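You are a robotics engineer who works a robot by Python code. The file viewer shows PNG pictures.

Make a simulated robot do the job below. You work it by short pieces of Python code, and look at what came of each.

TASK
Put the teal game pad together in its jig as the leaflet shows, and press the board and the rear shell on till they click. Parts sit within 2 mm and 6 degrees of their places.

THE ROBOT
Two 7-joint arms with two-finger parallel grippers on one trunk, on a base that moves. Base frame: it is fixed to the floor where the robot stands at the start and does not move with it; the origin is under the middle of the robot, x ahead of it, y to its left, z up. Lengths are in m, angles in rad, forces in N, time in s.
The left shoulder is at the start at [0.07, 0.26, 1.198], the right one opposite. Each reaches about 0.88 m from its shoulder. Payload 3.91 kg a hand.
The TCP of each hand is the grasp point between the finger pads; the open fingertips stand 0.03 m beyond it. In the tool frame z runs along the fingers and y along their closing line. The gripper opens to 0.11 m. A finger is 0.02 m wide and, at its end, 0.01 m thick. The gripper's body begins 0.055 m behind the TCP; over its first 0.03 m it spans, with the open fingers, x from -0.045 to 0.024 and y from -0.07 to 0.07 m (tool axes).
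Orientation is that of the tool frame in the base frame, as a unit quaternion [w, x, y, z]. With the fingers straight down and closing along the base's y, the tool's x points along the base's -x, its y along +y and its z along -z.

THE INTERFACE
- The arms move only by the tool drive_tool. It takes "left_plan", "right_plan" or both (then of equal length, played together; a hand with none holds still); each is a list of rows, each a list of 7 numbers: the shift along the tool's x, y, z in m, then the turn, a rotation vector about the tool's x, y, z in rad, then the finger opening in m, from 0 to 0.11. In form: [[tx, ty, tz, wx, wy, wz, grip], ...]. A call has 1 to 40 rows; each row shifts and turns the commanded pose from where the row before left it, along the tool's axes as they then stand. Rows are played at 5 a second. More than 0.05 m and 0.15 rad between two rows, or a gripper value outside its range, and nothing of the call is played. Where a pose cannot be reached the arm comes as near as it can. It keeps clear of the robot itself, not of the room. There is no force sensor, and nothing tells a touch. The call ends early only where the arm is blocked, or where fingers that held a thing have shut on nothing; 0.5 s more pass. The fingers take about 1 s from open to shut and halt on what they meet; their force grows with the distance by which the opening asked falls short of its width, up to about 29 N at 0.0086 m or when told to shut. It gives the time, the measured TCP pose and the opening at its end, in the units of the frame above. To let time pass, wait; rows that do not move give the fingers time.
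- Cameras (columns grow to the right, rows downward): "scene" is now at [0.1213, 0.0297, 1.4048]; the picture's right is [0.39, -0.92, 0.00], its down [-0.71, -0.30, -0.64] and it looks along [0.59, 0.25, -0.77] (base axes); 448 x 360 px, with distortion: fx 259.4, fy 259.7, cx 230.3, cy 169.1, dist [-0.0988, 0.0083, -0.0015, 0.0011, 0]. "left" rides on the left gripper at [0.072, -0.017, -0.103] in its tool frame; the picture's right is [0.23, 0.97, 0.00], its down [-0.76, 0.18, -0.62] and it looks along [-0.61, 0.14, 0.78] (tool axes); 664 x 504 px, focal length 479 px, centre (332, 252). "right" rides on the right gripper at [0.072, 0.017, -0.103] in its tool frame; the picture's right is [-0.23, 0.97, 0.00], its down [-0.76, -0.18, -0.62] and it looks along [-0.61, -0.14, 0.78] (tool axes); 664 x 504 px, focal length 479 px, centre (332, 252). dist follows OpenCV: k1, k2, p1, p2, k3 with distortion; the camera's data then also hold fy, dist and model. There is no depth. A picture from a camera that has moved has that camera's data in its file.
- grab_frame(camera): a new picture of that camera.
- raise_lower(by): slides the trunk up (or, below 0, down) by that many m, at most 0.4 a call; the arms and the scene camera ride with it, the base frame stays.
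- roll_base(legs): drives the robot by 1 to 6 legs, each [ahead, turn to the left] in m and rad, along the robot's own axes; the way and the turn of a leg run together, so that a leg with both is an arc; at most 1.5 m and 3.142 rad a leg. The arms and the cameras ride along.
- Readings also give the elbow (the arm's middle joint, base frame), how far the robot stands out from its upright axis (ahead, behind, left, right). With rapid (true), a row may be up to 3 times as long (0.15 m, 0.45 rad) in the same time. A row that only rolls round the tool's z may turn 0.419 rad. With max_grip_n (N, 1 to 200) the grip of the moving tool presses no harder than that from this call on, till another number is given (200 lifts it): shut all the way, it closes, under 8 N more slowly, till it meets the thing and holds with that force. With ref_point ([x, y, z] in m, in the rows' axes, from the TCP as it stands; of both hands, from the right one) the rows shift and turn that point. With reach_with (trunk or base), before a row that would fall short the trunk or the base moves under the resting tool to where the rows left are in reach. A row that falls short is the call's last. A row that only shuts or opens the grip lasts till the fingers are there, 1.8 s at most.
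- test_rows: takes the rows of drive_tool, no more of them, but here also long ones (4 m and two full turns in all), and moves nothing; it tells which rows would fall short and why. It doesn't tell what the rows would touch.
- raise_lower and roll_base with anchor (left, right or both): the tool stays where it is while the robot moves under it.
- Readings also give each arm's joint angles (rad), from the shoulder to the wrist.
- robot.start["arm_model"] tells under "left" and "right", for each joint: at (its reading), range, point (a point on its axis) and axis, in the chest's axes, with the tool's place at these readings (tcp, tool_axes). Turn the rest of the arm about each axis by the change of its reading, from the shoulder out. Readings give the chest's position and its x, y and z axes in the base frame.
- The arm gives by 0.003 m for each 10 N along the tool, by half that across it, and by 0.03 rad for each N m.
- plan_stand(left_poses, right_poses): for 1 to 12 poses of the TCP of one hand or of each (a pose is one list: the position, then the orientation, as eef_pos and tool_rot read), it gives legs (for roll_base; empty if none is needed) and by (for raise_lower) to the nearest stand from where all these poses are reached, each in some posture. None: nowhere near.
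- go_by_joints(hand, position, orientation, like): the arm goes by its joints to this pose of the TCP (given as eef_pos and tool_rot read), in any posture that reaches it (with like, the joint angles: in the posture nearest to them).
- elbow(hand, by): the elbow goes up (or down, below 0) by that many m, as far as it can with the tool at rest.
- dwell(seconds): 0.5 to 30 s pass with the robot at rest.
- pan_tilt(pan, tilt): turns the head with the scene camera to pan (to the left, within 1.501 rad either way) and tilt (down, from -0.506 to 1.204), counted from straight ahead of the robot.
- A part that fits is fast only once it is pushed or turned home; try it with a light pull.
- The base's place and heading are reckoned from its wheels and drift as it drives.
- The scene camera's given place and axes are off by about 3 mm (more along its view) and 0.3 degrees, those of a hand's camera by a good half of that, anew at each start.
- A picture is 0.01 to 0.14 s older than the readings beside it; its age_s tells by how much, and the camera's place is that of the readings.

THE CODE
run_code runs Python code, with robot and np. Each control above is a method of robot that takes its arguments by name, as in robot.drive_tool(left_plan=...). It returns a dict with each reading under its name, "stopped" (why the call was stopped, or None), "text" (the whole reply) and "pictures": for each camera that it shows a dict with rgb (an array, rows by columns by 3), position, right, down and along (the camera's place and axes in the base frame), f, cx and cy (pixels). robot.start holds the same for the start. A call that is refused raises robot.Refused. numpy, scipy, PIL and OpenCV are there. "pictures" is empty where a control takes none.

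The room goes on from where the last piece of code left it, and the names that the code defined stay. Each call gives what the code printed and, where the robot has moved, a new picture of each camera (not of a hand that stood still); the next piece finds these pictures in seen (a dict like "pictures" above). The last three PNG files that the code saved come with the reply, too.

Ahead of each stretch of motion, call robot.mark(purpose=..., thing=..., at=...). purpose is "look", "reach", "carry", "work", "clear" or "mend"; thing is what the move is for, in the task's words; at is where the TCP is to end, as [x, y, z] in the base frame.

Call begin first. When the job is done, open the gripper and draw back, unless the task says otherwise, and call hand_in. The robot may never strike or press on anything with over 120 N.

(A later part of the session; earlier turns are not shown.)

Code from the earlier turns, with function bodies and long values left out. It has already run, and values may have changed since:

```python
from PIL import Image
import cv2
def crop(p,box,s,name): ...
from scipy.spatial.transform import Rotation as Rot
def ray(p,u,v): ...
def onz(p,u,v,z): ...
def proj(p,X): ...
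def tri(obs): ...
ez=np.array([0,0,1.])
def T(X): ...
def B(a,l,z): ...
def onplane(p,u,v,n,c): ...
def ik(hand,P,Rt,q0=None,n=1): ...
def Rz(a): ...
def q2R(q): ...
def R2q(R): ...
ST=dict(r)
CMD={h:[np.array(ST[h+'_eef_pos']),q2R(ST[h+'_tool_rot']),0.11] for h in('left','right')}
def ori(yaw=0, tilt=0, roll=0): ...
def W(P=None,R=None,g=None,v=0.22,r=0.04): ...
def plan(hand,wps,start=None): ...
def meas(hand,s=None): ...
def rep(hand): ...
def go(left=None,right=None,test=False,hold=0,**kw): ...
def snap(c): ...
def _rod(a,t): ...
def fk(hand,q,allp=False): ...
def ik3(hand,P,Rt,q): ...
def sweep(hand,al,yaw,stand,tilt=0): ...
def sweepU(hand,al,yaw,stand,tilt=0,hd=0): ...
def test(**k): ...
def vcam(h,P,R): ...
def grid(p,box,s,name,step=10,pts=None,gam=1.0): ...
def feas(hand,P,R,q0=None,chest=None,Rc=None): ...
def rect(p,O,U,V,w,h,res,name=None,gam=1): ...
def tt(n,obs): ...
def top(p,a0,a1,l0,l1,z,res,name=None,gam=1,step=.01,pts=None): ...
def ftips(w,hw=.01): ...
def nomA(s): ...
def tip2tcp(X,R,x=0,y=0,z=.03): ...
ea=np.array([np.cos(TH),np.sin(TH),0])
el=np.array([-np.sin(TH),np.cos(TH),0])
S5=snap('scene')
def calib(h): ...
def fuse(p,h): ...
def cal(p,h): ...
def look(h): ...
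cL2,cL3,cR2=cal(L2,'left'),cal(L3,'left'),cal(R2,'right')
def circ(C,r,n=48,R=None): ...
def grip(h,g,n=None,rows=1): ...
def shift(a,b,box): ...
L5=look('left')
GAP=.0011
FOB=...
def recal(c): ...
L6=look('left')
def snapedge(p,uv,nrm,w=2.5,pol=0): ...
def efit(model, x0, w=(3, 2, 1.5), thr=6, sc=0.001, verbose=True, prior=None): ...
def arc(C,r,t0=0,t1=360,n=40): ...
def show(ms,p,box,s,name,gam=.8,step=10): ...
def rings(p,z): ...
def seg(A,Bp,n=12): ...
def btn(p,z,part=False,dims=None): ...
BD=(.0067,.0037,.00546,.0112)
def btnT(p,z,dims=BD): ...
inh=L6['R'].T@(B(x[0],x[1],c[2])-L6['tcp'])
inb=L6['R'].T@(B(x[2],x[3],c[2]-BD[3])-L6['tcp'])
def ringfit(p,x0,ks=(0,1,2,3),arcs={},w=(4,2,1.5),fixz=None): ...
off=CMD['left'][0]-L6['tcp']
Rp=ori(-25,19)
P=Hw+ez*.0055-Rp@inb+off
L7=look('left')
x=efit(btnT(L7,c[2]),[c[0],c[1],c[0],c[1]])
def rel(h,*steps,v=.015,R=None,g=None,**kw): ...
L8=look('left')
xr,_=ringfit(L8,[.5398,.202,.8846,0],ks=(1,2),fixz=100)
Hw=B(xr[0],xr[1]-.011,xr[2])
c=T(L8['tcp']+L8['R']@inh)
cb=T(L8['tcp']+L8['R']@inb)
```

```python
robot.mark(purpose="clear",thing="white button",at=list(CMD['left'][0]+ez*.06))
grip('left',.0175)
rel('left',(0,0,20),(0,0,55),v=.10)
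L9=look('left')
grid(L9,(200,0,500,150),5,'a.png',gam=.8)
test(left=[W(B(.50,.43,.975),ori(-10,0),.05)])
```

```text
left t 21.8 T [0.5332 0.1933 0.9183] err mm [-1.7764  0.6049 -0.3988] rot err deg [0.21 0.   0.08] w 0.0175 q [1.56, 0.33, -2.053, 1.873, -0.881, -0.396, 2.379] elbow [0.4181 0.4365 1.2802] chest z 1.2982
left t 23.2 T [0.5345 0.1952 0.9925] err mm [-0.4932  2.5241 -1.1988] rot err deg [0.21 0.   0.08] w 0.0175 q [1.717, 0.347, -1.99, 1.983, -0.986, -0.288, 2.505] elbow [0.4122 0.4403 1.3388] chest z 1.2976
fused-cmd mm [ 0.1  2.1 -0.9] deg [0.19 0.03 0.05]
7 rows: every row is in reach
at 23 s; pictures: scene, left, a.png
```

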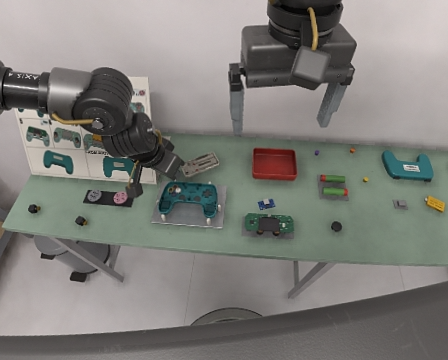

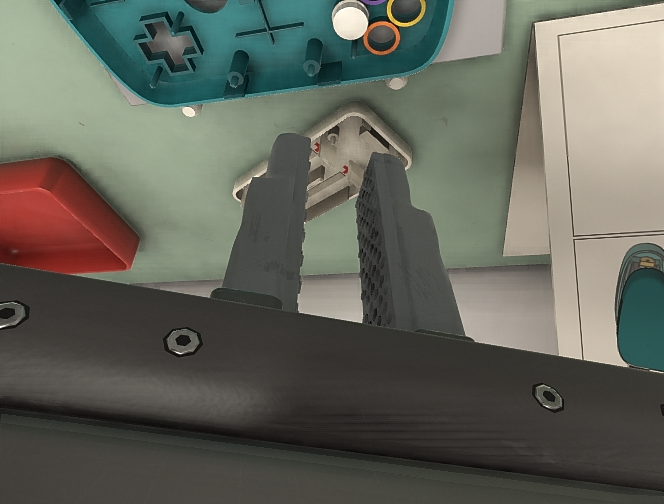

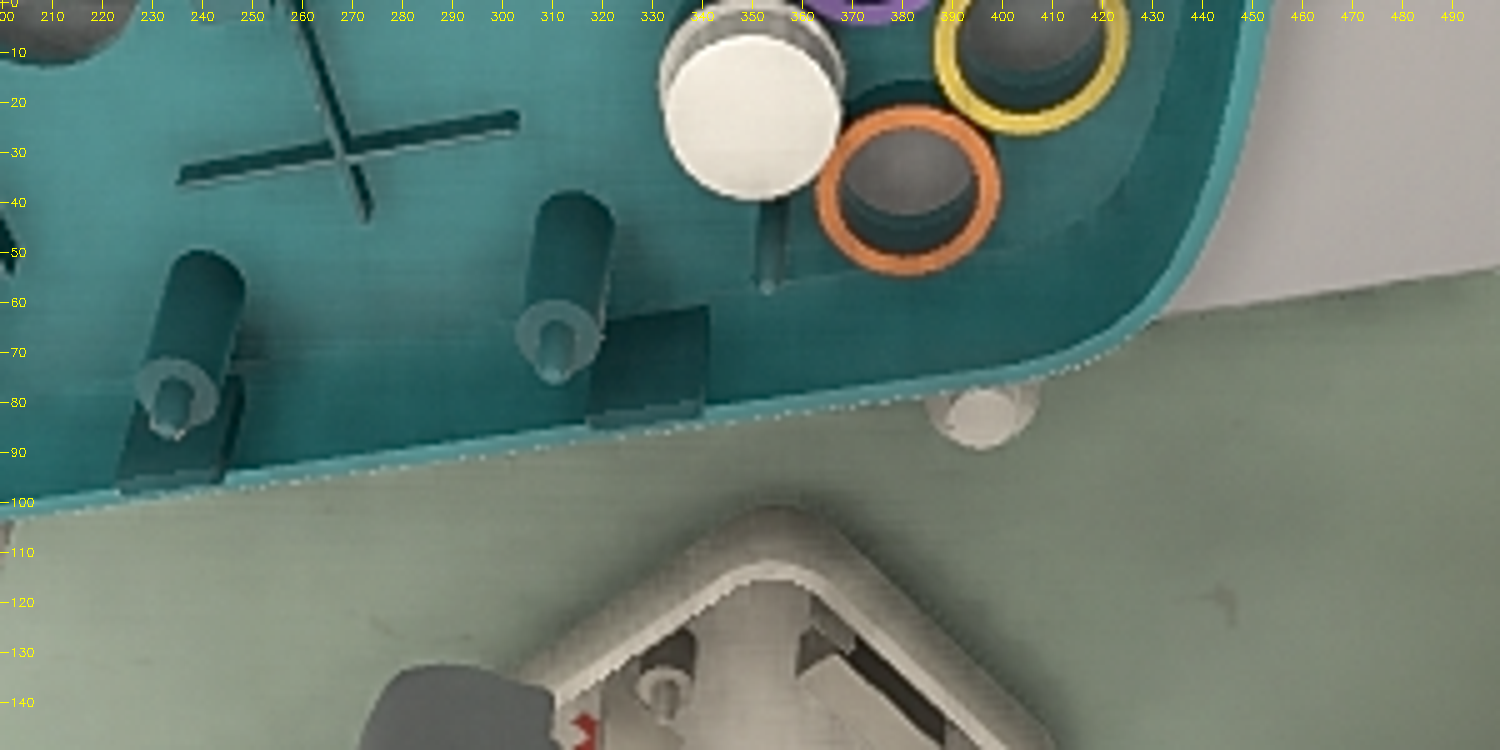

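```python
def jarc(c,r,t0=0,t1=360,n=40):
    t=np.radians(np.linspace(t0,t1,n));return np.array(c,float)+r*np.stack([np.cos(t),np.sin(t),0*t],1)
def jseg(a,b,n=10,m=.12):
    a=np.array(a,float);b=np.array(b,float);return np.linspace(a+(b-a)*m,b+(a-b)*m,n)
RT=np.stack([ea,el,ez],1)
def J2W(X,ps):  # X in mm (jig axes), ps = a,l,z (mm), yaw, rx, ry (mrad)
    ps=np.r_[ps,np.zeros(6-len(ps))]
    R=Rot.from_rotvec(np.array([ps[4],ps[5],ps[3]])*1e-3).as_matrix()
    return ((np.array(X)@R.T+ps[:3])*1e-3)@RT.T
def W2J(X,ps):
    ps=np.r_[ps,np.zeros(6-len(ps))]
    R=Rot.from_rotvec(np.array([ps[4],ps[5],ps[3]])*1e-3).as_matrix()
    return (T(X)*1e3-ps[:3])@R
def cross(c,L,w):
    P=[(L,w),(w,w),(w,L),(-w,L),(-w,w),(-L,w),(-L,-w),(-w,-w),(-w,-L),(w,-L),(w,-w),(L,-w),(L,w)]
    P=np.array([(c[0]+x,c[1]+y,c[2]) for x,y in P]);return [jseg(P[i],P[i+1],6,.2) for i in range(12)]
JP=dict(d=46.,ri=5.87,ro=7.48,cz=.3,cLi=11.8,cwi=4.4,cLo=13.2,cwo=5.8,sa=-19.,sl=20.3,sr=10.,fz=-3.5,pa=11.6,pl=17.,pr=3.3,pz=11.4)
def jfeat(m):
    F={}
    for k,n in enumerate('oypw'):
        c=(11*np.cos(k*np.pi/2),m['d']+11*np.sin(k*np.pi/2),0);F[n]=[jarc(c,m['ri']),jarc(c,m['ro'])]
    F['x']=cross((0,-m['d'],m['cz']),m['cLi'],m['cwi'])+cross((0,-m['d'],m['cz']),m['cLo'],m['cwo'])
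    F['S']=[jarc((m['sa'],m['sl'],m['fz']),m['sr'],75,285)];F['s']=[jarc((m['sa'],-m['sl'],m['fz']),m['sr'],75,285)]
    F['T']=[jarc((m['pa'],m['pl'],m['pz']),m['pr'])];F['t']=[jarc((m['pa'],-m['pl'],m['pz']),m['pr'])]
    return F
VW=[(L6,'oypwxt'),(L7,'ypxtS'),(L8,'ypxt'),(L9,'oyxtT')]
keys=list(JP)
def jm(x):
    m=dict(zip(keys,x[:len(keys)]));F=jfeat(m);out=[]
    for i,(p,fs) in enumerate(VW):
        ps=x[len(keys)+6*i:len(keys)+6*i+6];out+=[(p,J2W(c,ps)) for f in fs for c in F[f]]
    return out
c9=T(onz(L9,381,37.5,.8845))*1e3
x0=np.r_[list(JP.values()),[540.6,155.5,884.4,0,0,0],[539.8,156,884.6,0,0,0],[539.8,155.3,884.7,0,0,0],[c9[0]-11,c9[1]-46,884.5,0,0,0]]
sg=np.r_[np.ones(len(keys))*5,np.tile([1,1,1,2,2,2],4)]
x=efit(jm,x0,w=(2,1.5,1.5),sc=1,prior=lambda y:(y-x0)/sg*.3,verbose=False)
JP=dict(zip(keys,x[:len(keys)]));print({k:round(v,2) for k,v in JP.items()});PS=x[len(keys):].reshape(-1,6);print(PS.round(2))
for (p,_),ps in zip(VW,PS):p['J']=ps
def jcam(p):
    ps=np.r_[p['J'],np.zeros(6-len(p['J']))];R=RT@Rot.from_rotvec(np.array([ps[4],ps[5],ps[3]])*1e-3).as_matrix()
    c=dict(p);c['position']=W2J(p['position'],ps)
    for k in('right','down','along'):c[k]=R.T@p[k]
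    return c
def jt(n,obs):
    X,e=tri([(jcam(p),u,v) for p,u,v in obs]);print(n,X.round(2),e.round(2));return X
jt('pin near',[(L6,417,102.7),(L7,404.8,119.8),(L8,405,140.5)]);jt('pin far',[(L8,341,199.7),(L9,353,57)])
jt('post pin',[(L6,186.5,138),(L9,233.7,85.5)])
show(jm(x),L9,(100,0,460,130),4.4,'a.png');show(jm(x),L7,(60,60,300,230),6,'b.png')
grid(L8,(0,0,400,260),4,'c.png',20,gam=.8);
```

```text
{'d': np.float64(45.96), 'ri': np.float64(5.87), 'ro': np.float64(7.48), 'cz': np.float64(-0.06), 'cLi': np.float64(11.92), 'cwi': np.float64(4.43), 'cLo': np.float64(13.54), 'cwo': np.float64(6.06), 'sa': np.float64(-18.93), 'sl': np.float64(21.04), 'sr': np.float64(9.94), 'fz': np.float64(-3.72), 'pa': np.float64(11.98), 'pl': np.float64(17.01), 'pr': np.float64(3.52), 'pz': np.float64(10.96)}
[[540.64 155.58 884.39   1.13   0.91  -0.25]
 [539.78 156.03 884.62   0.83   2.06  -0.48]
 [539.79 155.37 884.52  -0.68   2.42  -0.72]
 [540.97 157.13 884.58  -0.98   4.34   0.07]]
pin near [-11.08  57.2    9.  ] [0.04 0.03 0.01]
pin far [11.47 34.63  9.21] [0.02 0.02]
post pin [ 12.77 -17.06  14.81] [0.05 0.05]
at 23 s; pictures: a.png, b.png, c.png
```

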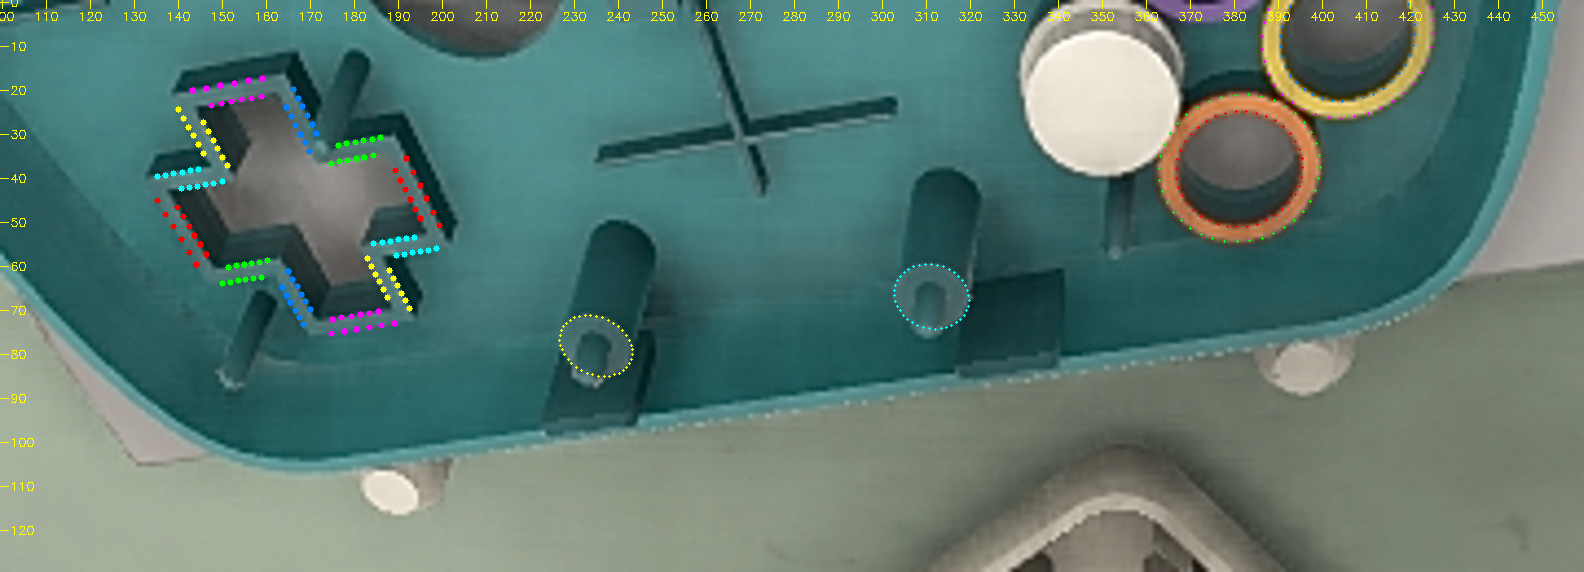

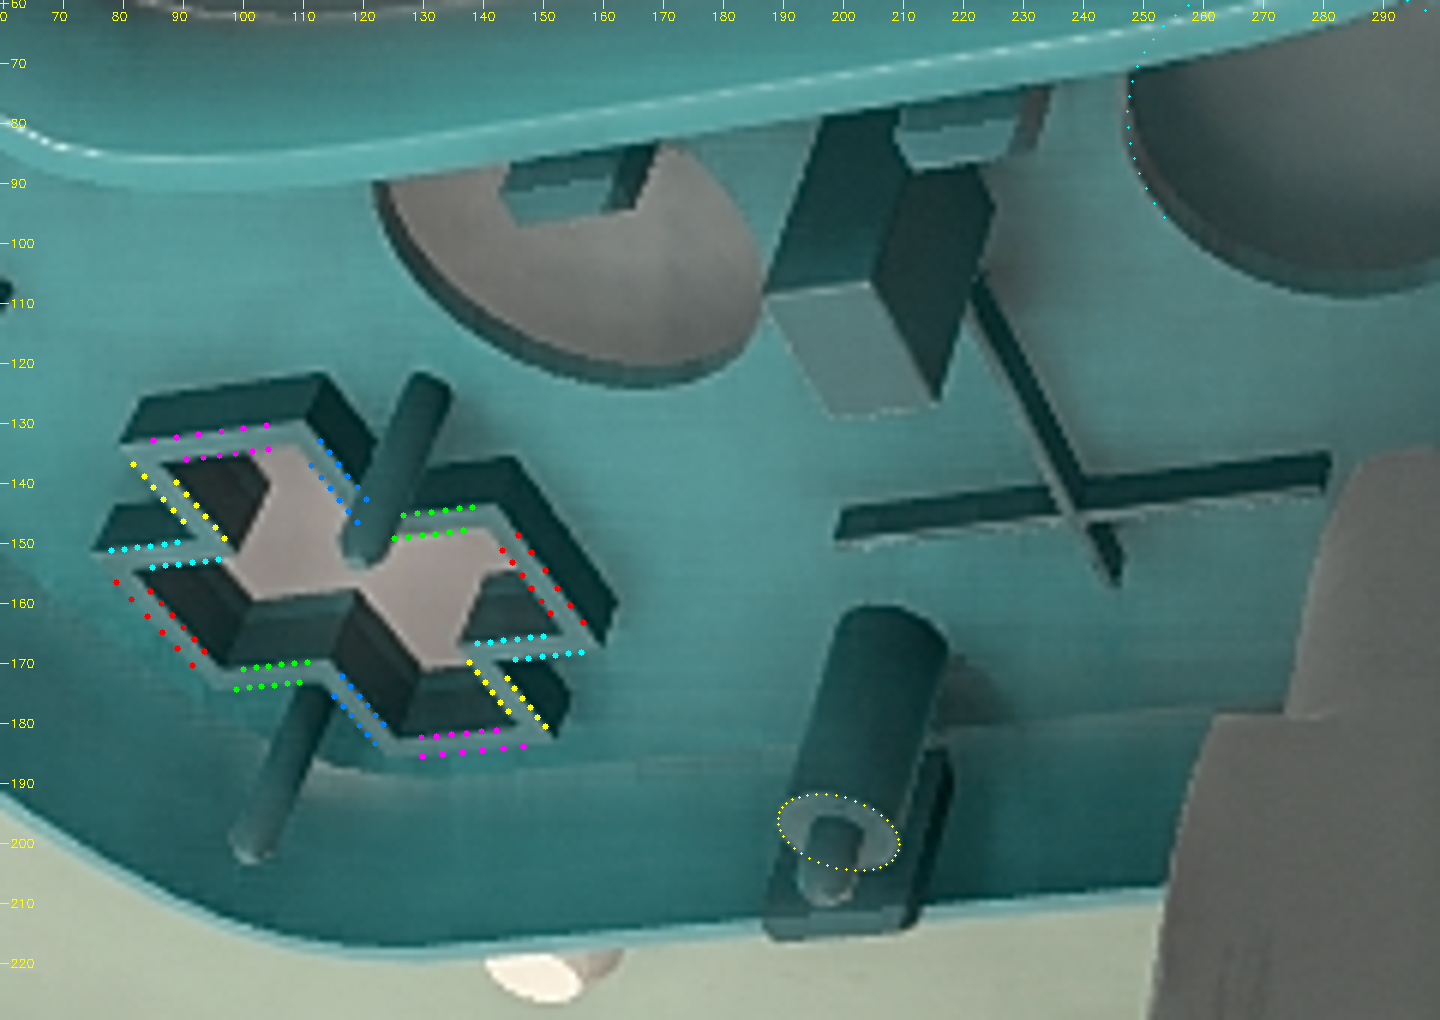

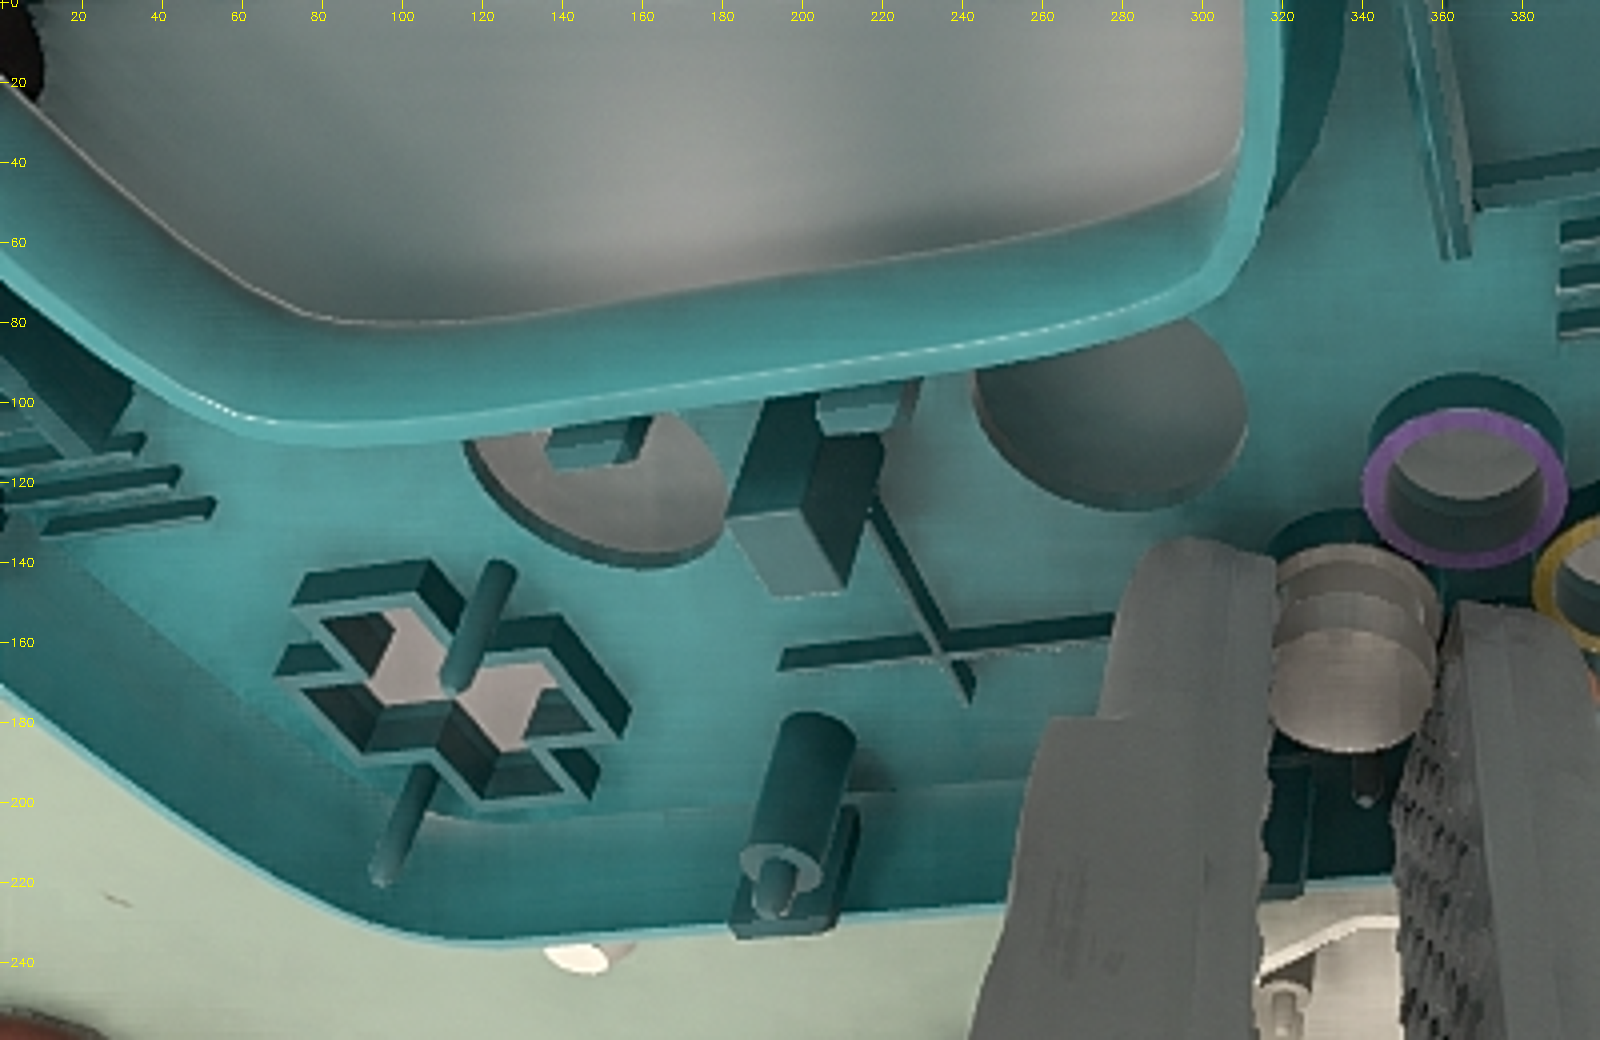

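```python
JP.update(d=46.,cz=0.,sa=-19.,sl=21.,pa=12.,pl=17.,pz=11.)
def jz(p,u,v,z):return onz(jcam(p),u,v,z)
for z in(5,7,9,11):print(z,jz(L7,240,211,z).round(1),jz(L9,280,92.3,z).round(1),jz(L6,240,154,z).round(1))
jt('hook far',[(L7,187.5,215.5),(L9,222.5,98),(L6,165.8,144.5)])
jt('block',[(L7,186.7,108.6),(L6,221.8,34.7),(L8,181,128.7)])
jt('peg',[(L7,148,222.5),(L9,190,111),(L8,143.5,238.5)])
def jtop(p,a0,a1,l0,l1,z,res,name=None,gam=.8,step=10,pts=None):
    c=jcam(p);im=rect(c,np.array([a1,l1,z],float),np.array([0,-1.,0]),np.array([-1.,0,0]),l1-l0,a1-a0,res,None,gam).copy()
    for l in np.arange(np.ceil(l0/step)*step,l1,step):
        x=int(round((l1-l)/res));cv2.line(im,(x,0),(x,8),(255,255,0),1);cv2.putText(im,'%d'%round(l),(x-8,20),0,.4,(255,255,0),1)
    for a in np.arange(np.ceil(a0/step)*step,a1,step):
        y=int(round((a1-a)/res));cv2.line(im,(0,y),(8,y),(255,255,0),1);cv2.putText(im,'%d'%round(a),(10,y+4),0,.4,(255,255,0),1)
    for a,l in (pts if pts is not None else []):cv2.circle(im,(int(round((l1-l)/res)),int(round((a1-a)/res))),2,(255,0,0),-1)
    if name:Image.fromarray(im).save(name)
    return im
jtop(L7,-60,40,-90,90,8,.115,'a.png');
```

```text
5 [28.  -9.1  5. ] [26.7 -2.1  5. ] [27.4 -1.1  5. ]
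7 [25.6 -7.7  7. ] [25.2 -1.4  7. ] [25.3 -0.7  7. ]
9 [23.2 -6.4  9. ] [23.7 -0.6  9. ] [23.1 -0.2  9. ]
11 [20.8 -5.  11. ] [22.2  0.2 11. ] [21.   0.2 11. ]
hook far [ 21.47 -26.67  10.66] [0.22 0.26 0.21]
block [-25.43  -3.03  10.16] [0.04 0.1  0.07]
peg [ 29.09 -48.62   6.14] [0.34 0.51 0.26]
at 23 s; pictures: a.png
```

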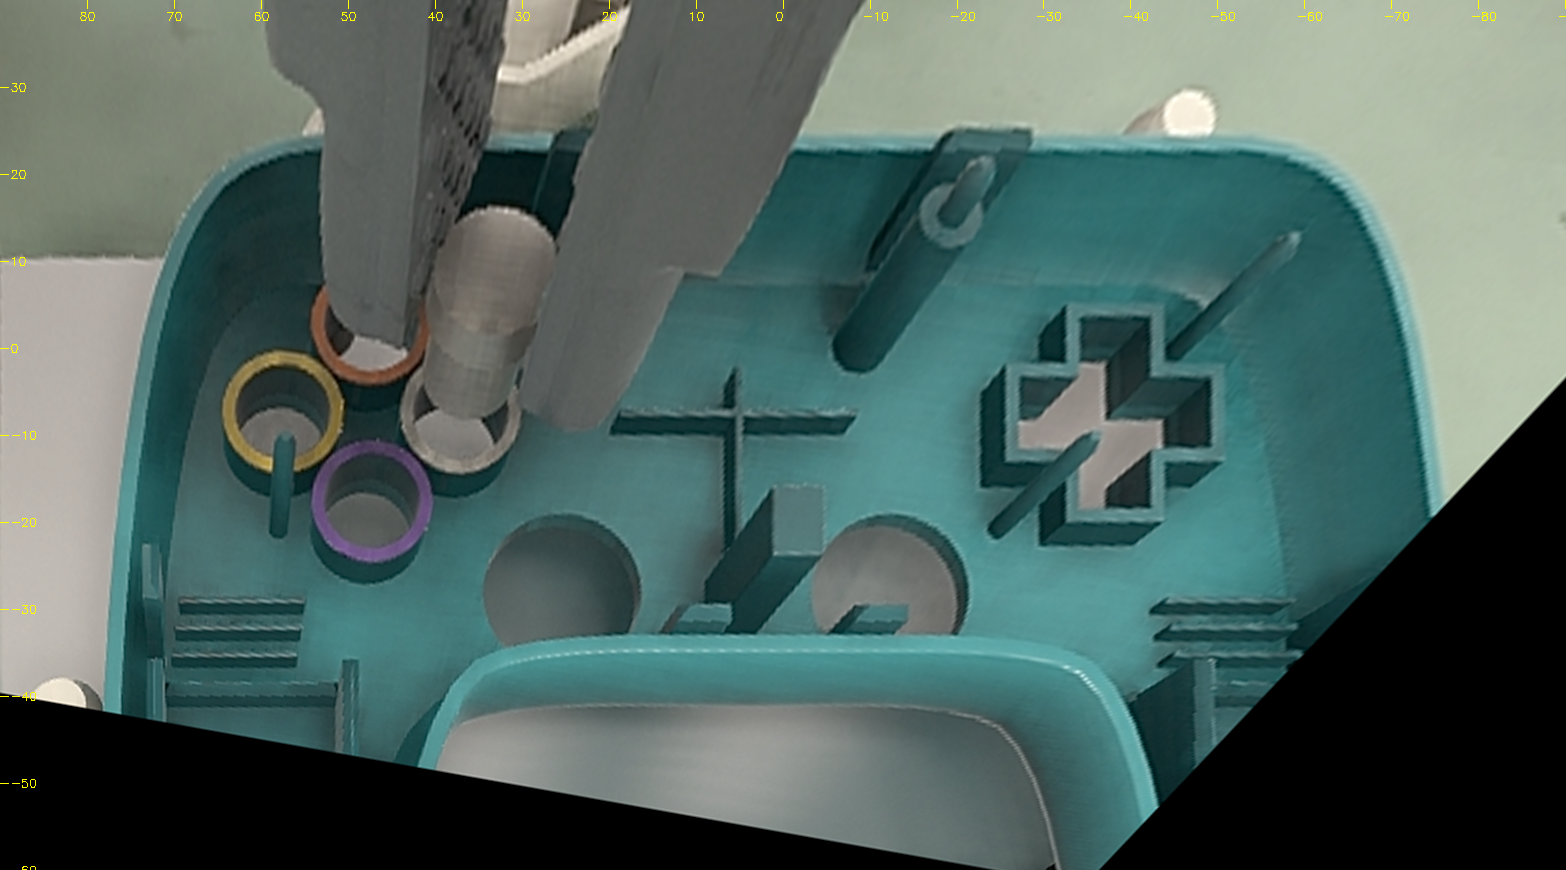

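```python
JW=np.array([540.2,155.8,884.5,0,0,0])
BD=(.00675,.0037,.0055,.0113)
Xy=onz(cR2,65.5,159.7,.872);Xp=onz(cR2,198,221.7,.872);print(T(Xy),T(Xp),T(onz(S5,365.5,179,.872)),T(onz(S5,316.7,152.3,.872)),T(onz(S5,352.3,150.5,.872)))
def orif(y0,y1,P0,P1,n,**k):return [W(P0+(P1-P0)*i/n,ori(y0+(y1-y0)*i/n),**k) for i in range(1,n+1)]
Py=Xy+ez*.06
wr=[W(B(.58,-.24,1.10),ori(-65),.028,r=.1),W(Py+ez*.02,ori(-128),r=.02),W(Py,ori(-130),v=.1)]
wl=[W(B(.50,.42,.975),ori(-10,0),.055,v=.12)]
test(left=wl,right=wr)
```

```text
[ 0.6293 -0.3537  0.872 ] [ 0.7213 -0.2161  0.872 ] [ 0.6265 -0.3502  0.872 ] [ 0.7164 -0.2129  0.872 ] [ 0.7345 -0.3304  0.872 ]
21 rows: every row is in reach
at 23 s; pictures: scene
```

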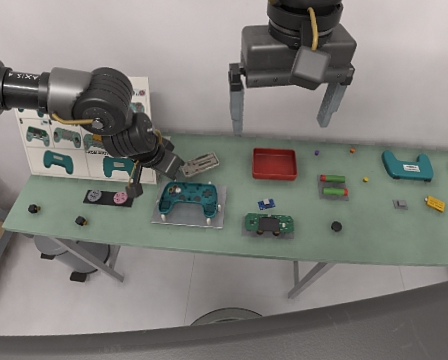

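```python
robot.mark(purpose="reach",thing="yellow button",at=list(Xy+ez*.0275))
go(left=wl,right=wr)
L10=look('left');R6=look('right')
grid(R6,(270,70,410,210),7,'a.png',pts=[proj(R6,circ(Xy,.00675))]);grid(L10,(100,0,460,140),4.4,'b.png',20);
```

```text
left t 27.9 T [0.4992 0.4207 0.974 ] err mm [-0.8036  0.6544 -1.    ] rot err deg [-0.11  0.03 -0.04] w 0.0544 q [1.77, 0.7, -2.138, 1.773, -1.11, 0.065, 2.236] elbow [0.3252 0.5462 1.3414] chest z 1.297
right t 27.9 T [ 0.6289 -0.3514  0.9303] err mm [-0.4059  2.3307 -1.7   ] rot err deg [ 0.22  0.07 -0.04] w 0.0285 q [1.682, 0.979, -2.15, 1.667, -1.08, 0.021, -1.566] elbow [ 0.4726 -0.4901  1.305 ] chest z 1.297
fused-cmd mm [-0.9  0.3 -1.6] deg [-0.11 -0.01 -0.04]
fused-cmd mm [-0.9  1.9 -0.8] deg [ 0.19  0.09 -0.02]
at 28 s; pictures: scene, right, left, a.png, b.png
```

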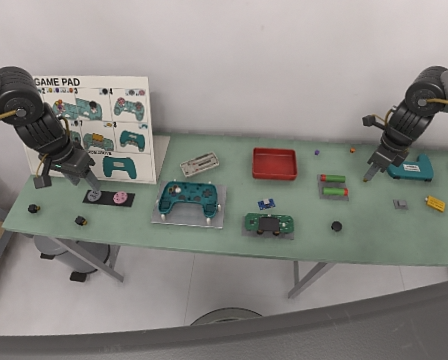

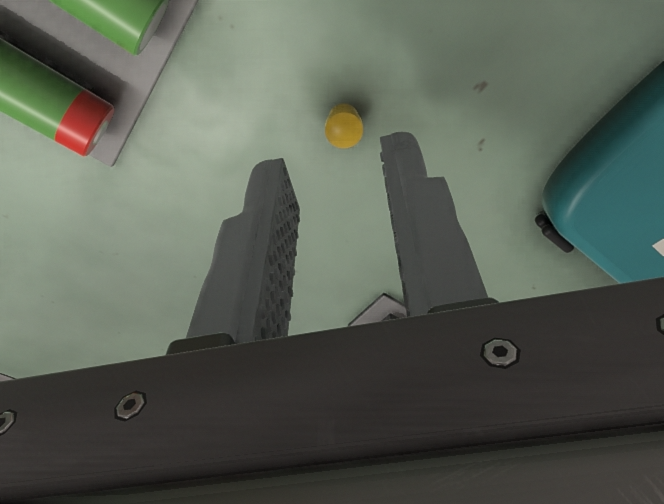

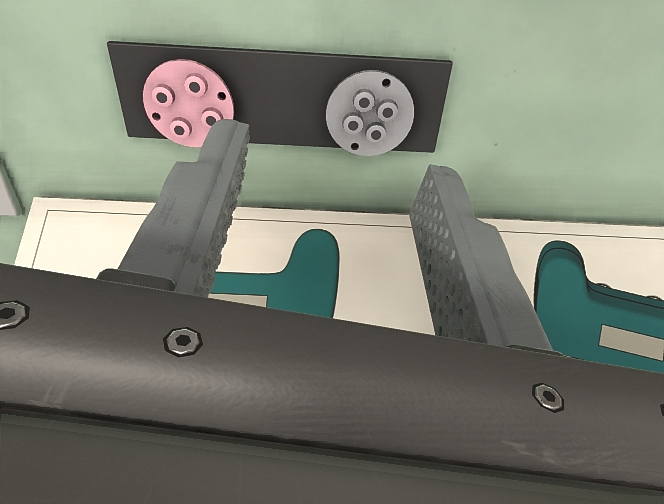

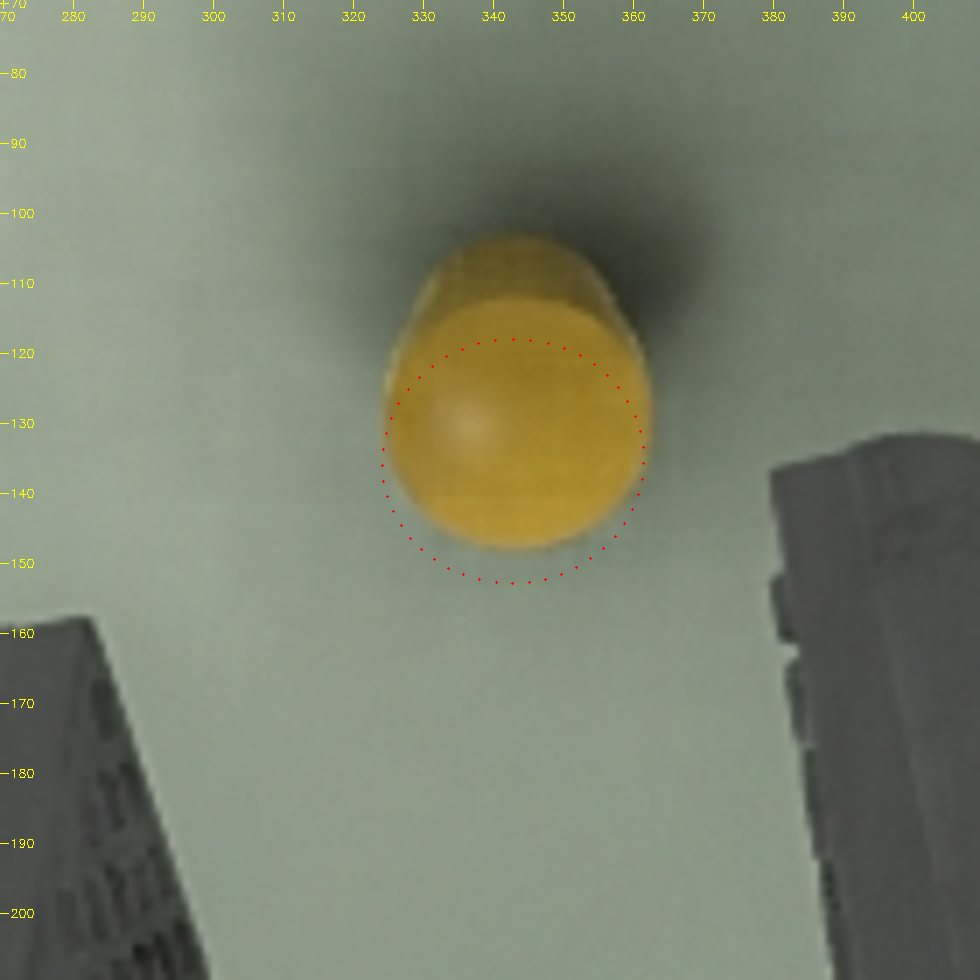

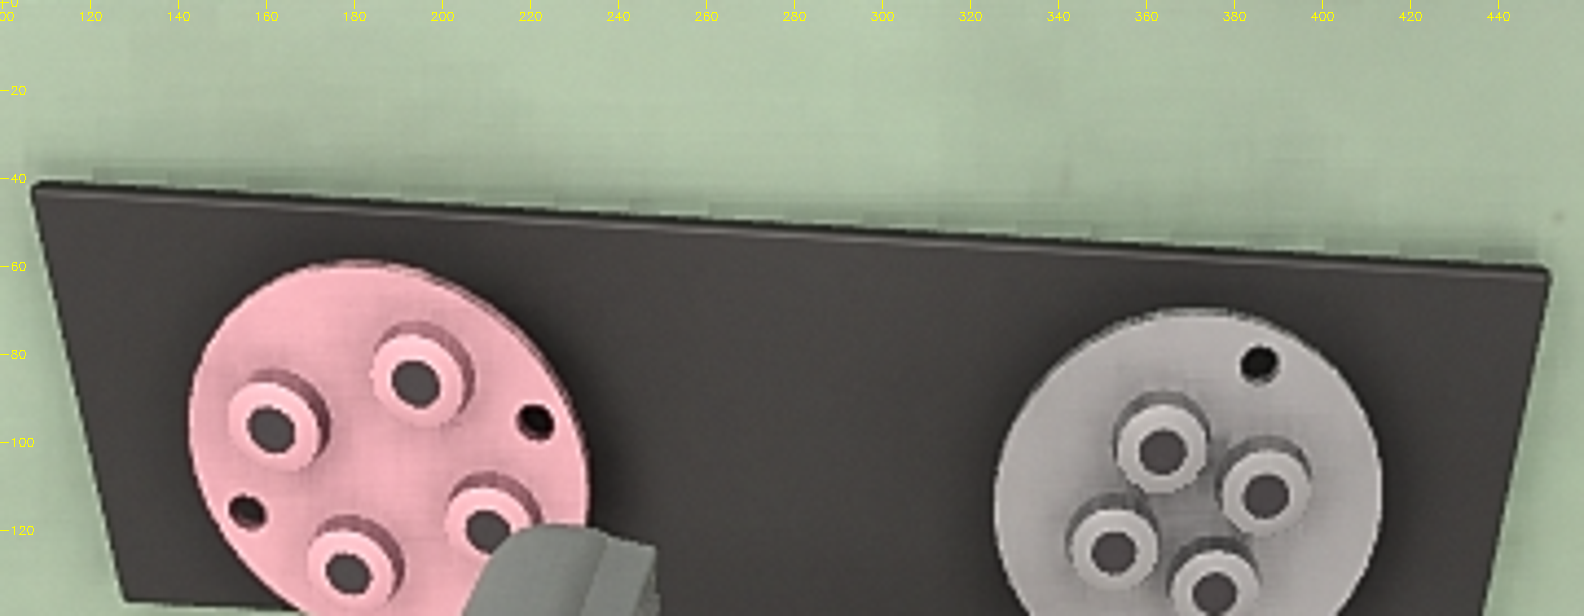

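```python
FOB['right'].append((ftips(.028+GAP)[[0,2]],np.array([(282.6,157.3),(379.6,136.5)])));calib('right');recal(R6);recal(cR2)
def btn3(p,full=True):
    def m(x):
        C=B(*x[:3]);rf,hf,rs,H=BD
        d=T(p['position']-C);t=np.degrees(np.arctan2(d[1],d[0]))
        if full:return [(p,arc(C,rf,t+95,t+265)),(p,arc(C,rf,t-55,t+55,25)),(p,arc(C-ez*H,rs,t-55,t+55,20)),(p,arc(C-ez*hf,rf,t+65,t+90,6)),(p,arc(C-ez*hf,rf,t-90,t-65,6))]
        return [(p,arc(C,rf,t+120,t+240)),(p,arc(C,rf,t-55,t+55,25))]
    return m
c=T(onz(R6,343.5,130,.872));x=efit(btn3(R6),c);x2=efit(btn3(R6,False),c)
tt('yellow',[(R6,343.5,130),(cR2,65.5,159.7)]);tt('speck',[(R6,480,87),(cR2,54.7,184)]);tt('speck',[(R6,481.5,145),(cR2,35.5,173)]);tt('plate',[(R6,112,165),(cR2,101.5,95)])
show(btn3(R6)(x),R6,(310,95,380,160),12,'a.png');
```

```text
right [ 0.0732  0.0153 -0.1024] [-0.   0.   0.5  1.6  0.4 -0.1 -0.1 -0.1  1.  -0.9 -1.7 -0.3]
fit [ 631.53 -352.28  873.1 ] n 95 med 0.1
fit [ 631.56 -352.22  873.22] n 64 med 0.07
yellow [ 0.6302 -0.3538  0.8702] [0.9 0.9]
speck [ 0.6694 -0.3874  0.8579] [1. 1.]
speck [ 0.6539 -0.4058  0.8569] [0.9 0.9]
plate [ 0.5585 -0.2911  0.8605] [1. 1.]
at 28 s; pictures: a.png
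```

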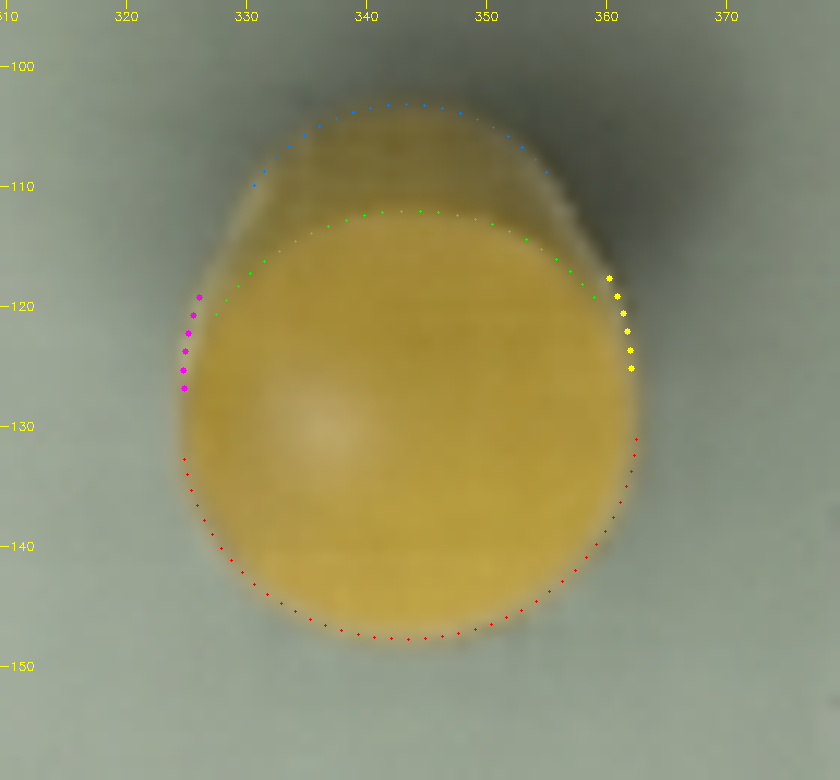

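```python
Xy=onz(R6,*proj(R6,B(*x)),.8728)
off=CMD['right'][0]-R6['tcp']
Pg=tip2tcp(Xy-ez*.003,R6['R'])
go(right=[W(Pg+off+ez*.012,None,.022,v=.06,r=.006),W(Pg+off,v=.035)])
R7=look('right')
x=efit(btn3(R7),T(Xy),w=(5,3,1.5));print('in tool',R7['R'].T@(B(*x)-R7['tcp'])*1e3)
show(btn3(R7)(x),R7,(280,120,390,220),9,'a.png',gam=.6);
```

```text
right t 29.3 T [ 0.6313 -0.3526  0.8985] err mm [-1.0217  1.7115 -2.1292] rot err deg [ 0.22  0.07 -0.04] w 0.0223 q [1.606, 0.953, -2.152, 1.602, -1.016, 0.007, -1.593] elbow [ 0.4758 -0.4827  1.291 ] chest z 1.297
fused-cmd mm [-1.2  1.4 -1.4] deg [ 0.22  0.04 -0.02]
fit [ 630.75 -352.6   871.35] n 95 med 0.14
in tool [-0.0836 -0.4252 27.8356]
at 29 s; pictures: scene, right, a.png
```

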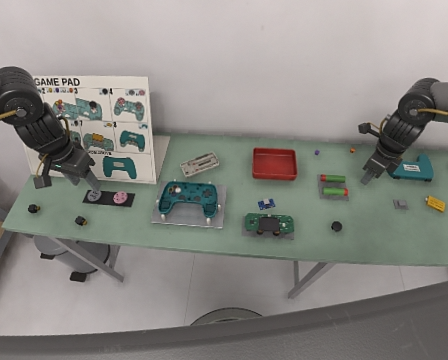

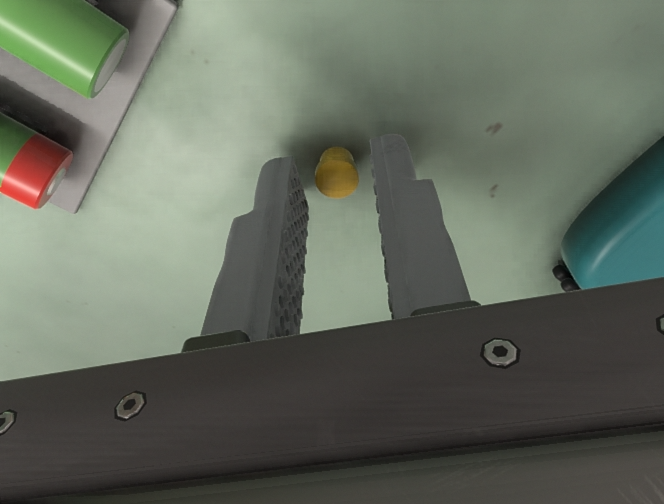

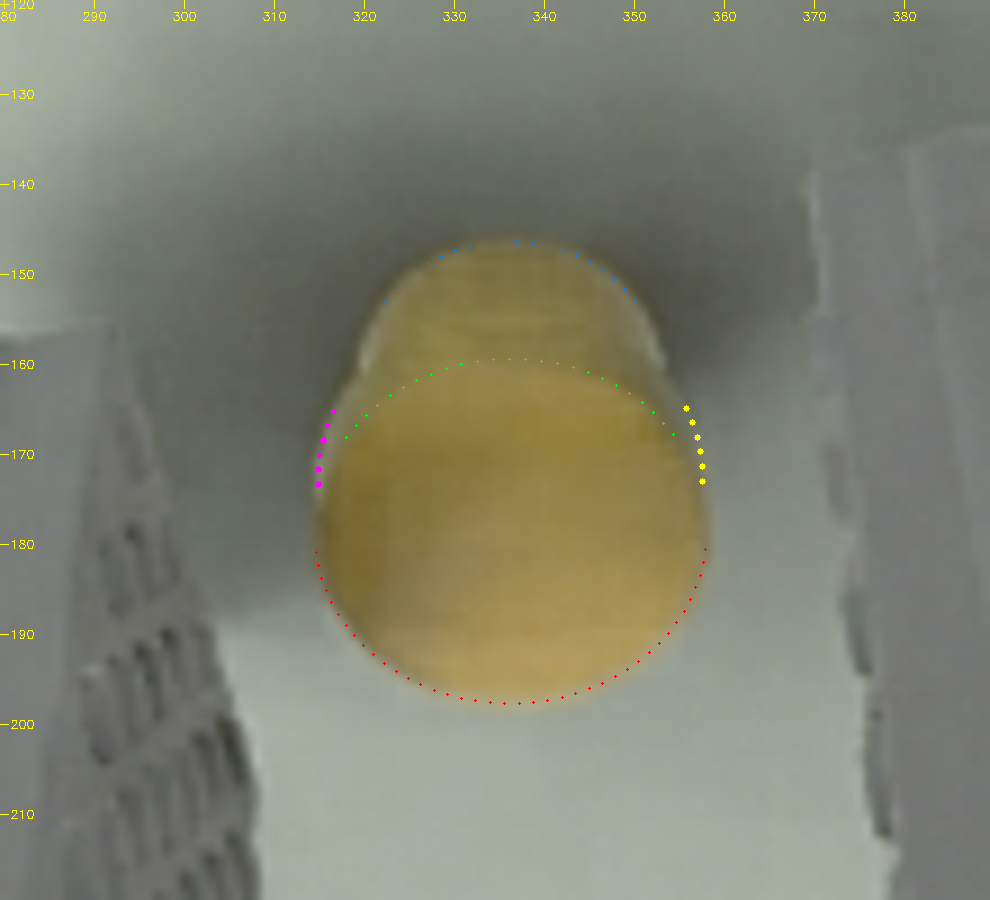

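```python
def relgrip(h,d,g,n=None):
    dv=B(*d)*1e-3;kw={} if n is None else dict(max_grip_n=n)
    o=robot.drive_tool(**{h+'_plan':[[*map(float,CMD[h][1].T@dv),0,0,0,CMD[h][2]],[0,0,0,0,0,0,g]]},**kw);ST.update(o);CMD[h][0]=CMD[h][0]+dv;CMD[h][2]=g;rep(h)
    if o['stopped']:print('STOPPED',o['stopped'])
relgrip('right',(-.3,.25,-.6),0,12)
R8=look('right')
x=efit(btn3(R8,False),x,w=(4,2,1.5));print('in tool',R8['R'].T@(B(*x)-R8['tcp'])*1e3)
show(btn3(R8)(x),R8,(280,120,390,220),9,'a.png',gam=.6);
```

```text
right t 30.8 T [ 0.6305 -0.3515  0.8992] err mm [-1.5564  2.5354 -0.8292] rot err deg [ 0.22  0.07 -0.04] w 0.0127 q [1.606, 0.953, -2.152, 1.606, -1.016, 0.005, -1.592] elbow [ 0.477  -0.4795  1.2867] chest z 1.297
fused-cmd mm [-1.9  2.4 -0. ] deg [ 0.23  0.08 -0.01]
fit [ 629.63 -351.86  872.15] n 61 med 0.09
in tool [-0.5205 -0.2167 27.8501]
at 31 s; pictures: scene, right, a.png
```

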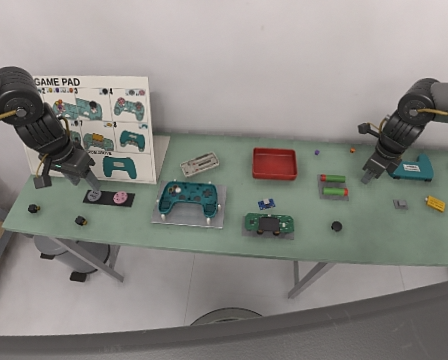

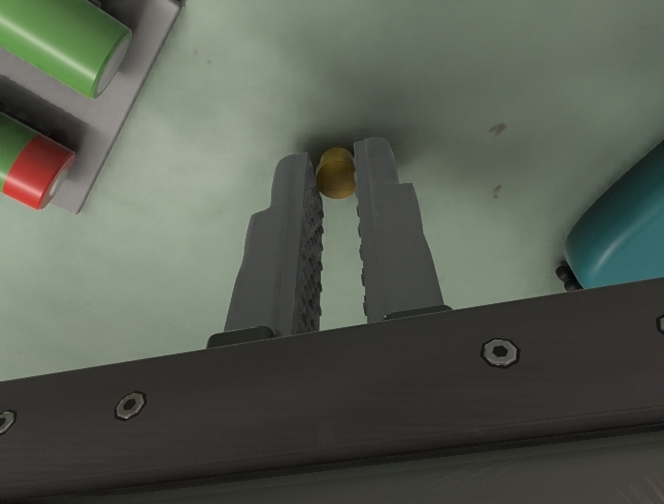

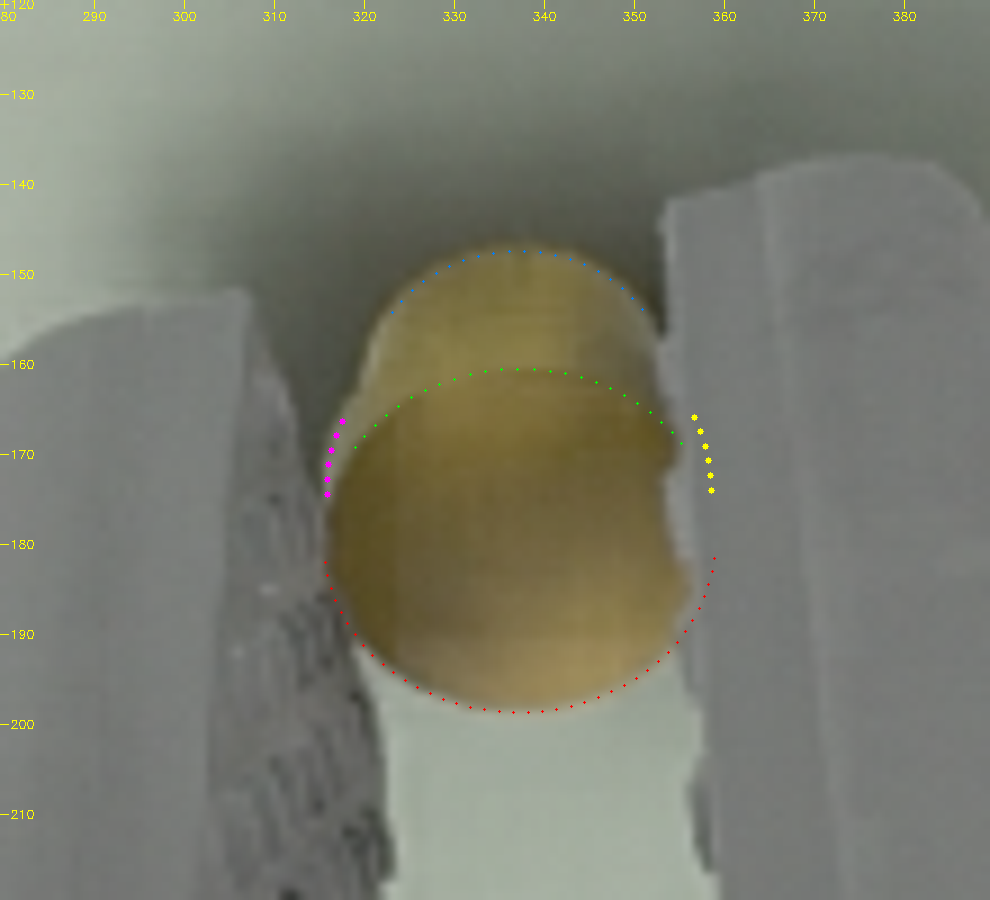

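```python
inh=np.array([-.0002,-.0002,.0274])
Rp=ori(-180)
Ph=J2W([0,57,27],JW)-Rp@inh
P0=CMD['right'][0]
wp=[W(P0+B(-.005,.01,.07),v=.12,r=.04),W(Ph+B(0,-.02,.025),Rp,r=.03),W(Ph,v=.08)]
o=go(right=wp,test=True)
if 'every row' in o['text']:
    robot.mark(purpose="carry",thing="yellow button",at=list(Ph-ez*.016))
    go(right=wp);R9=look('right')
    F=jfeat(JP);grid(R9,(230,0,660,260),3.7,'a.png',20,gam=.8,pts=[proj(R9,J2W(c,JW)) for f in F for c in F[f]])
```

```text
18 rows: every row is in reach
right t 35.0 T [0.5392 0.2148 0.9396] err mm [-1.1622  2.2496  0.7   ] rot err deg [0.37 0.18 0.43] w 0.0126 q [1.527, -0.393, -1.965, 0.923, -1.234, 0.194, -0.016] elbow [ 0.4772 -0.0064  1.2751] chest z 1.2998
fused-cmd mm [-1.1  1.9  1.2] deg [0.39 0.17 0.36]
at 35 s; pictures: scene, right, a.png
```

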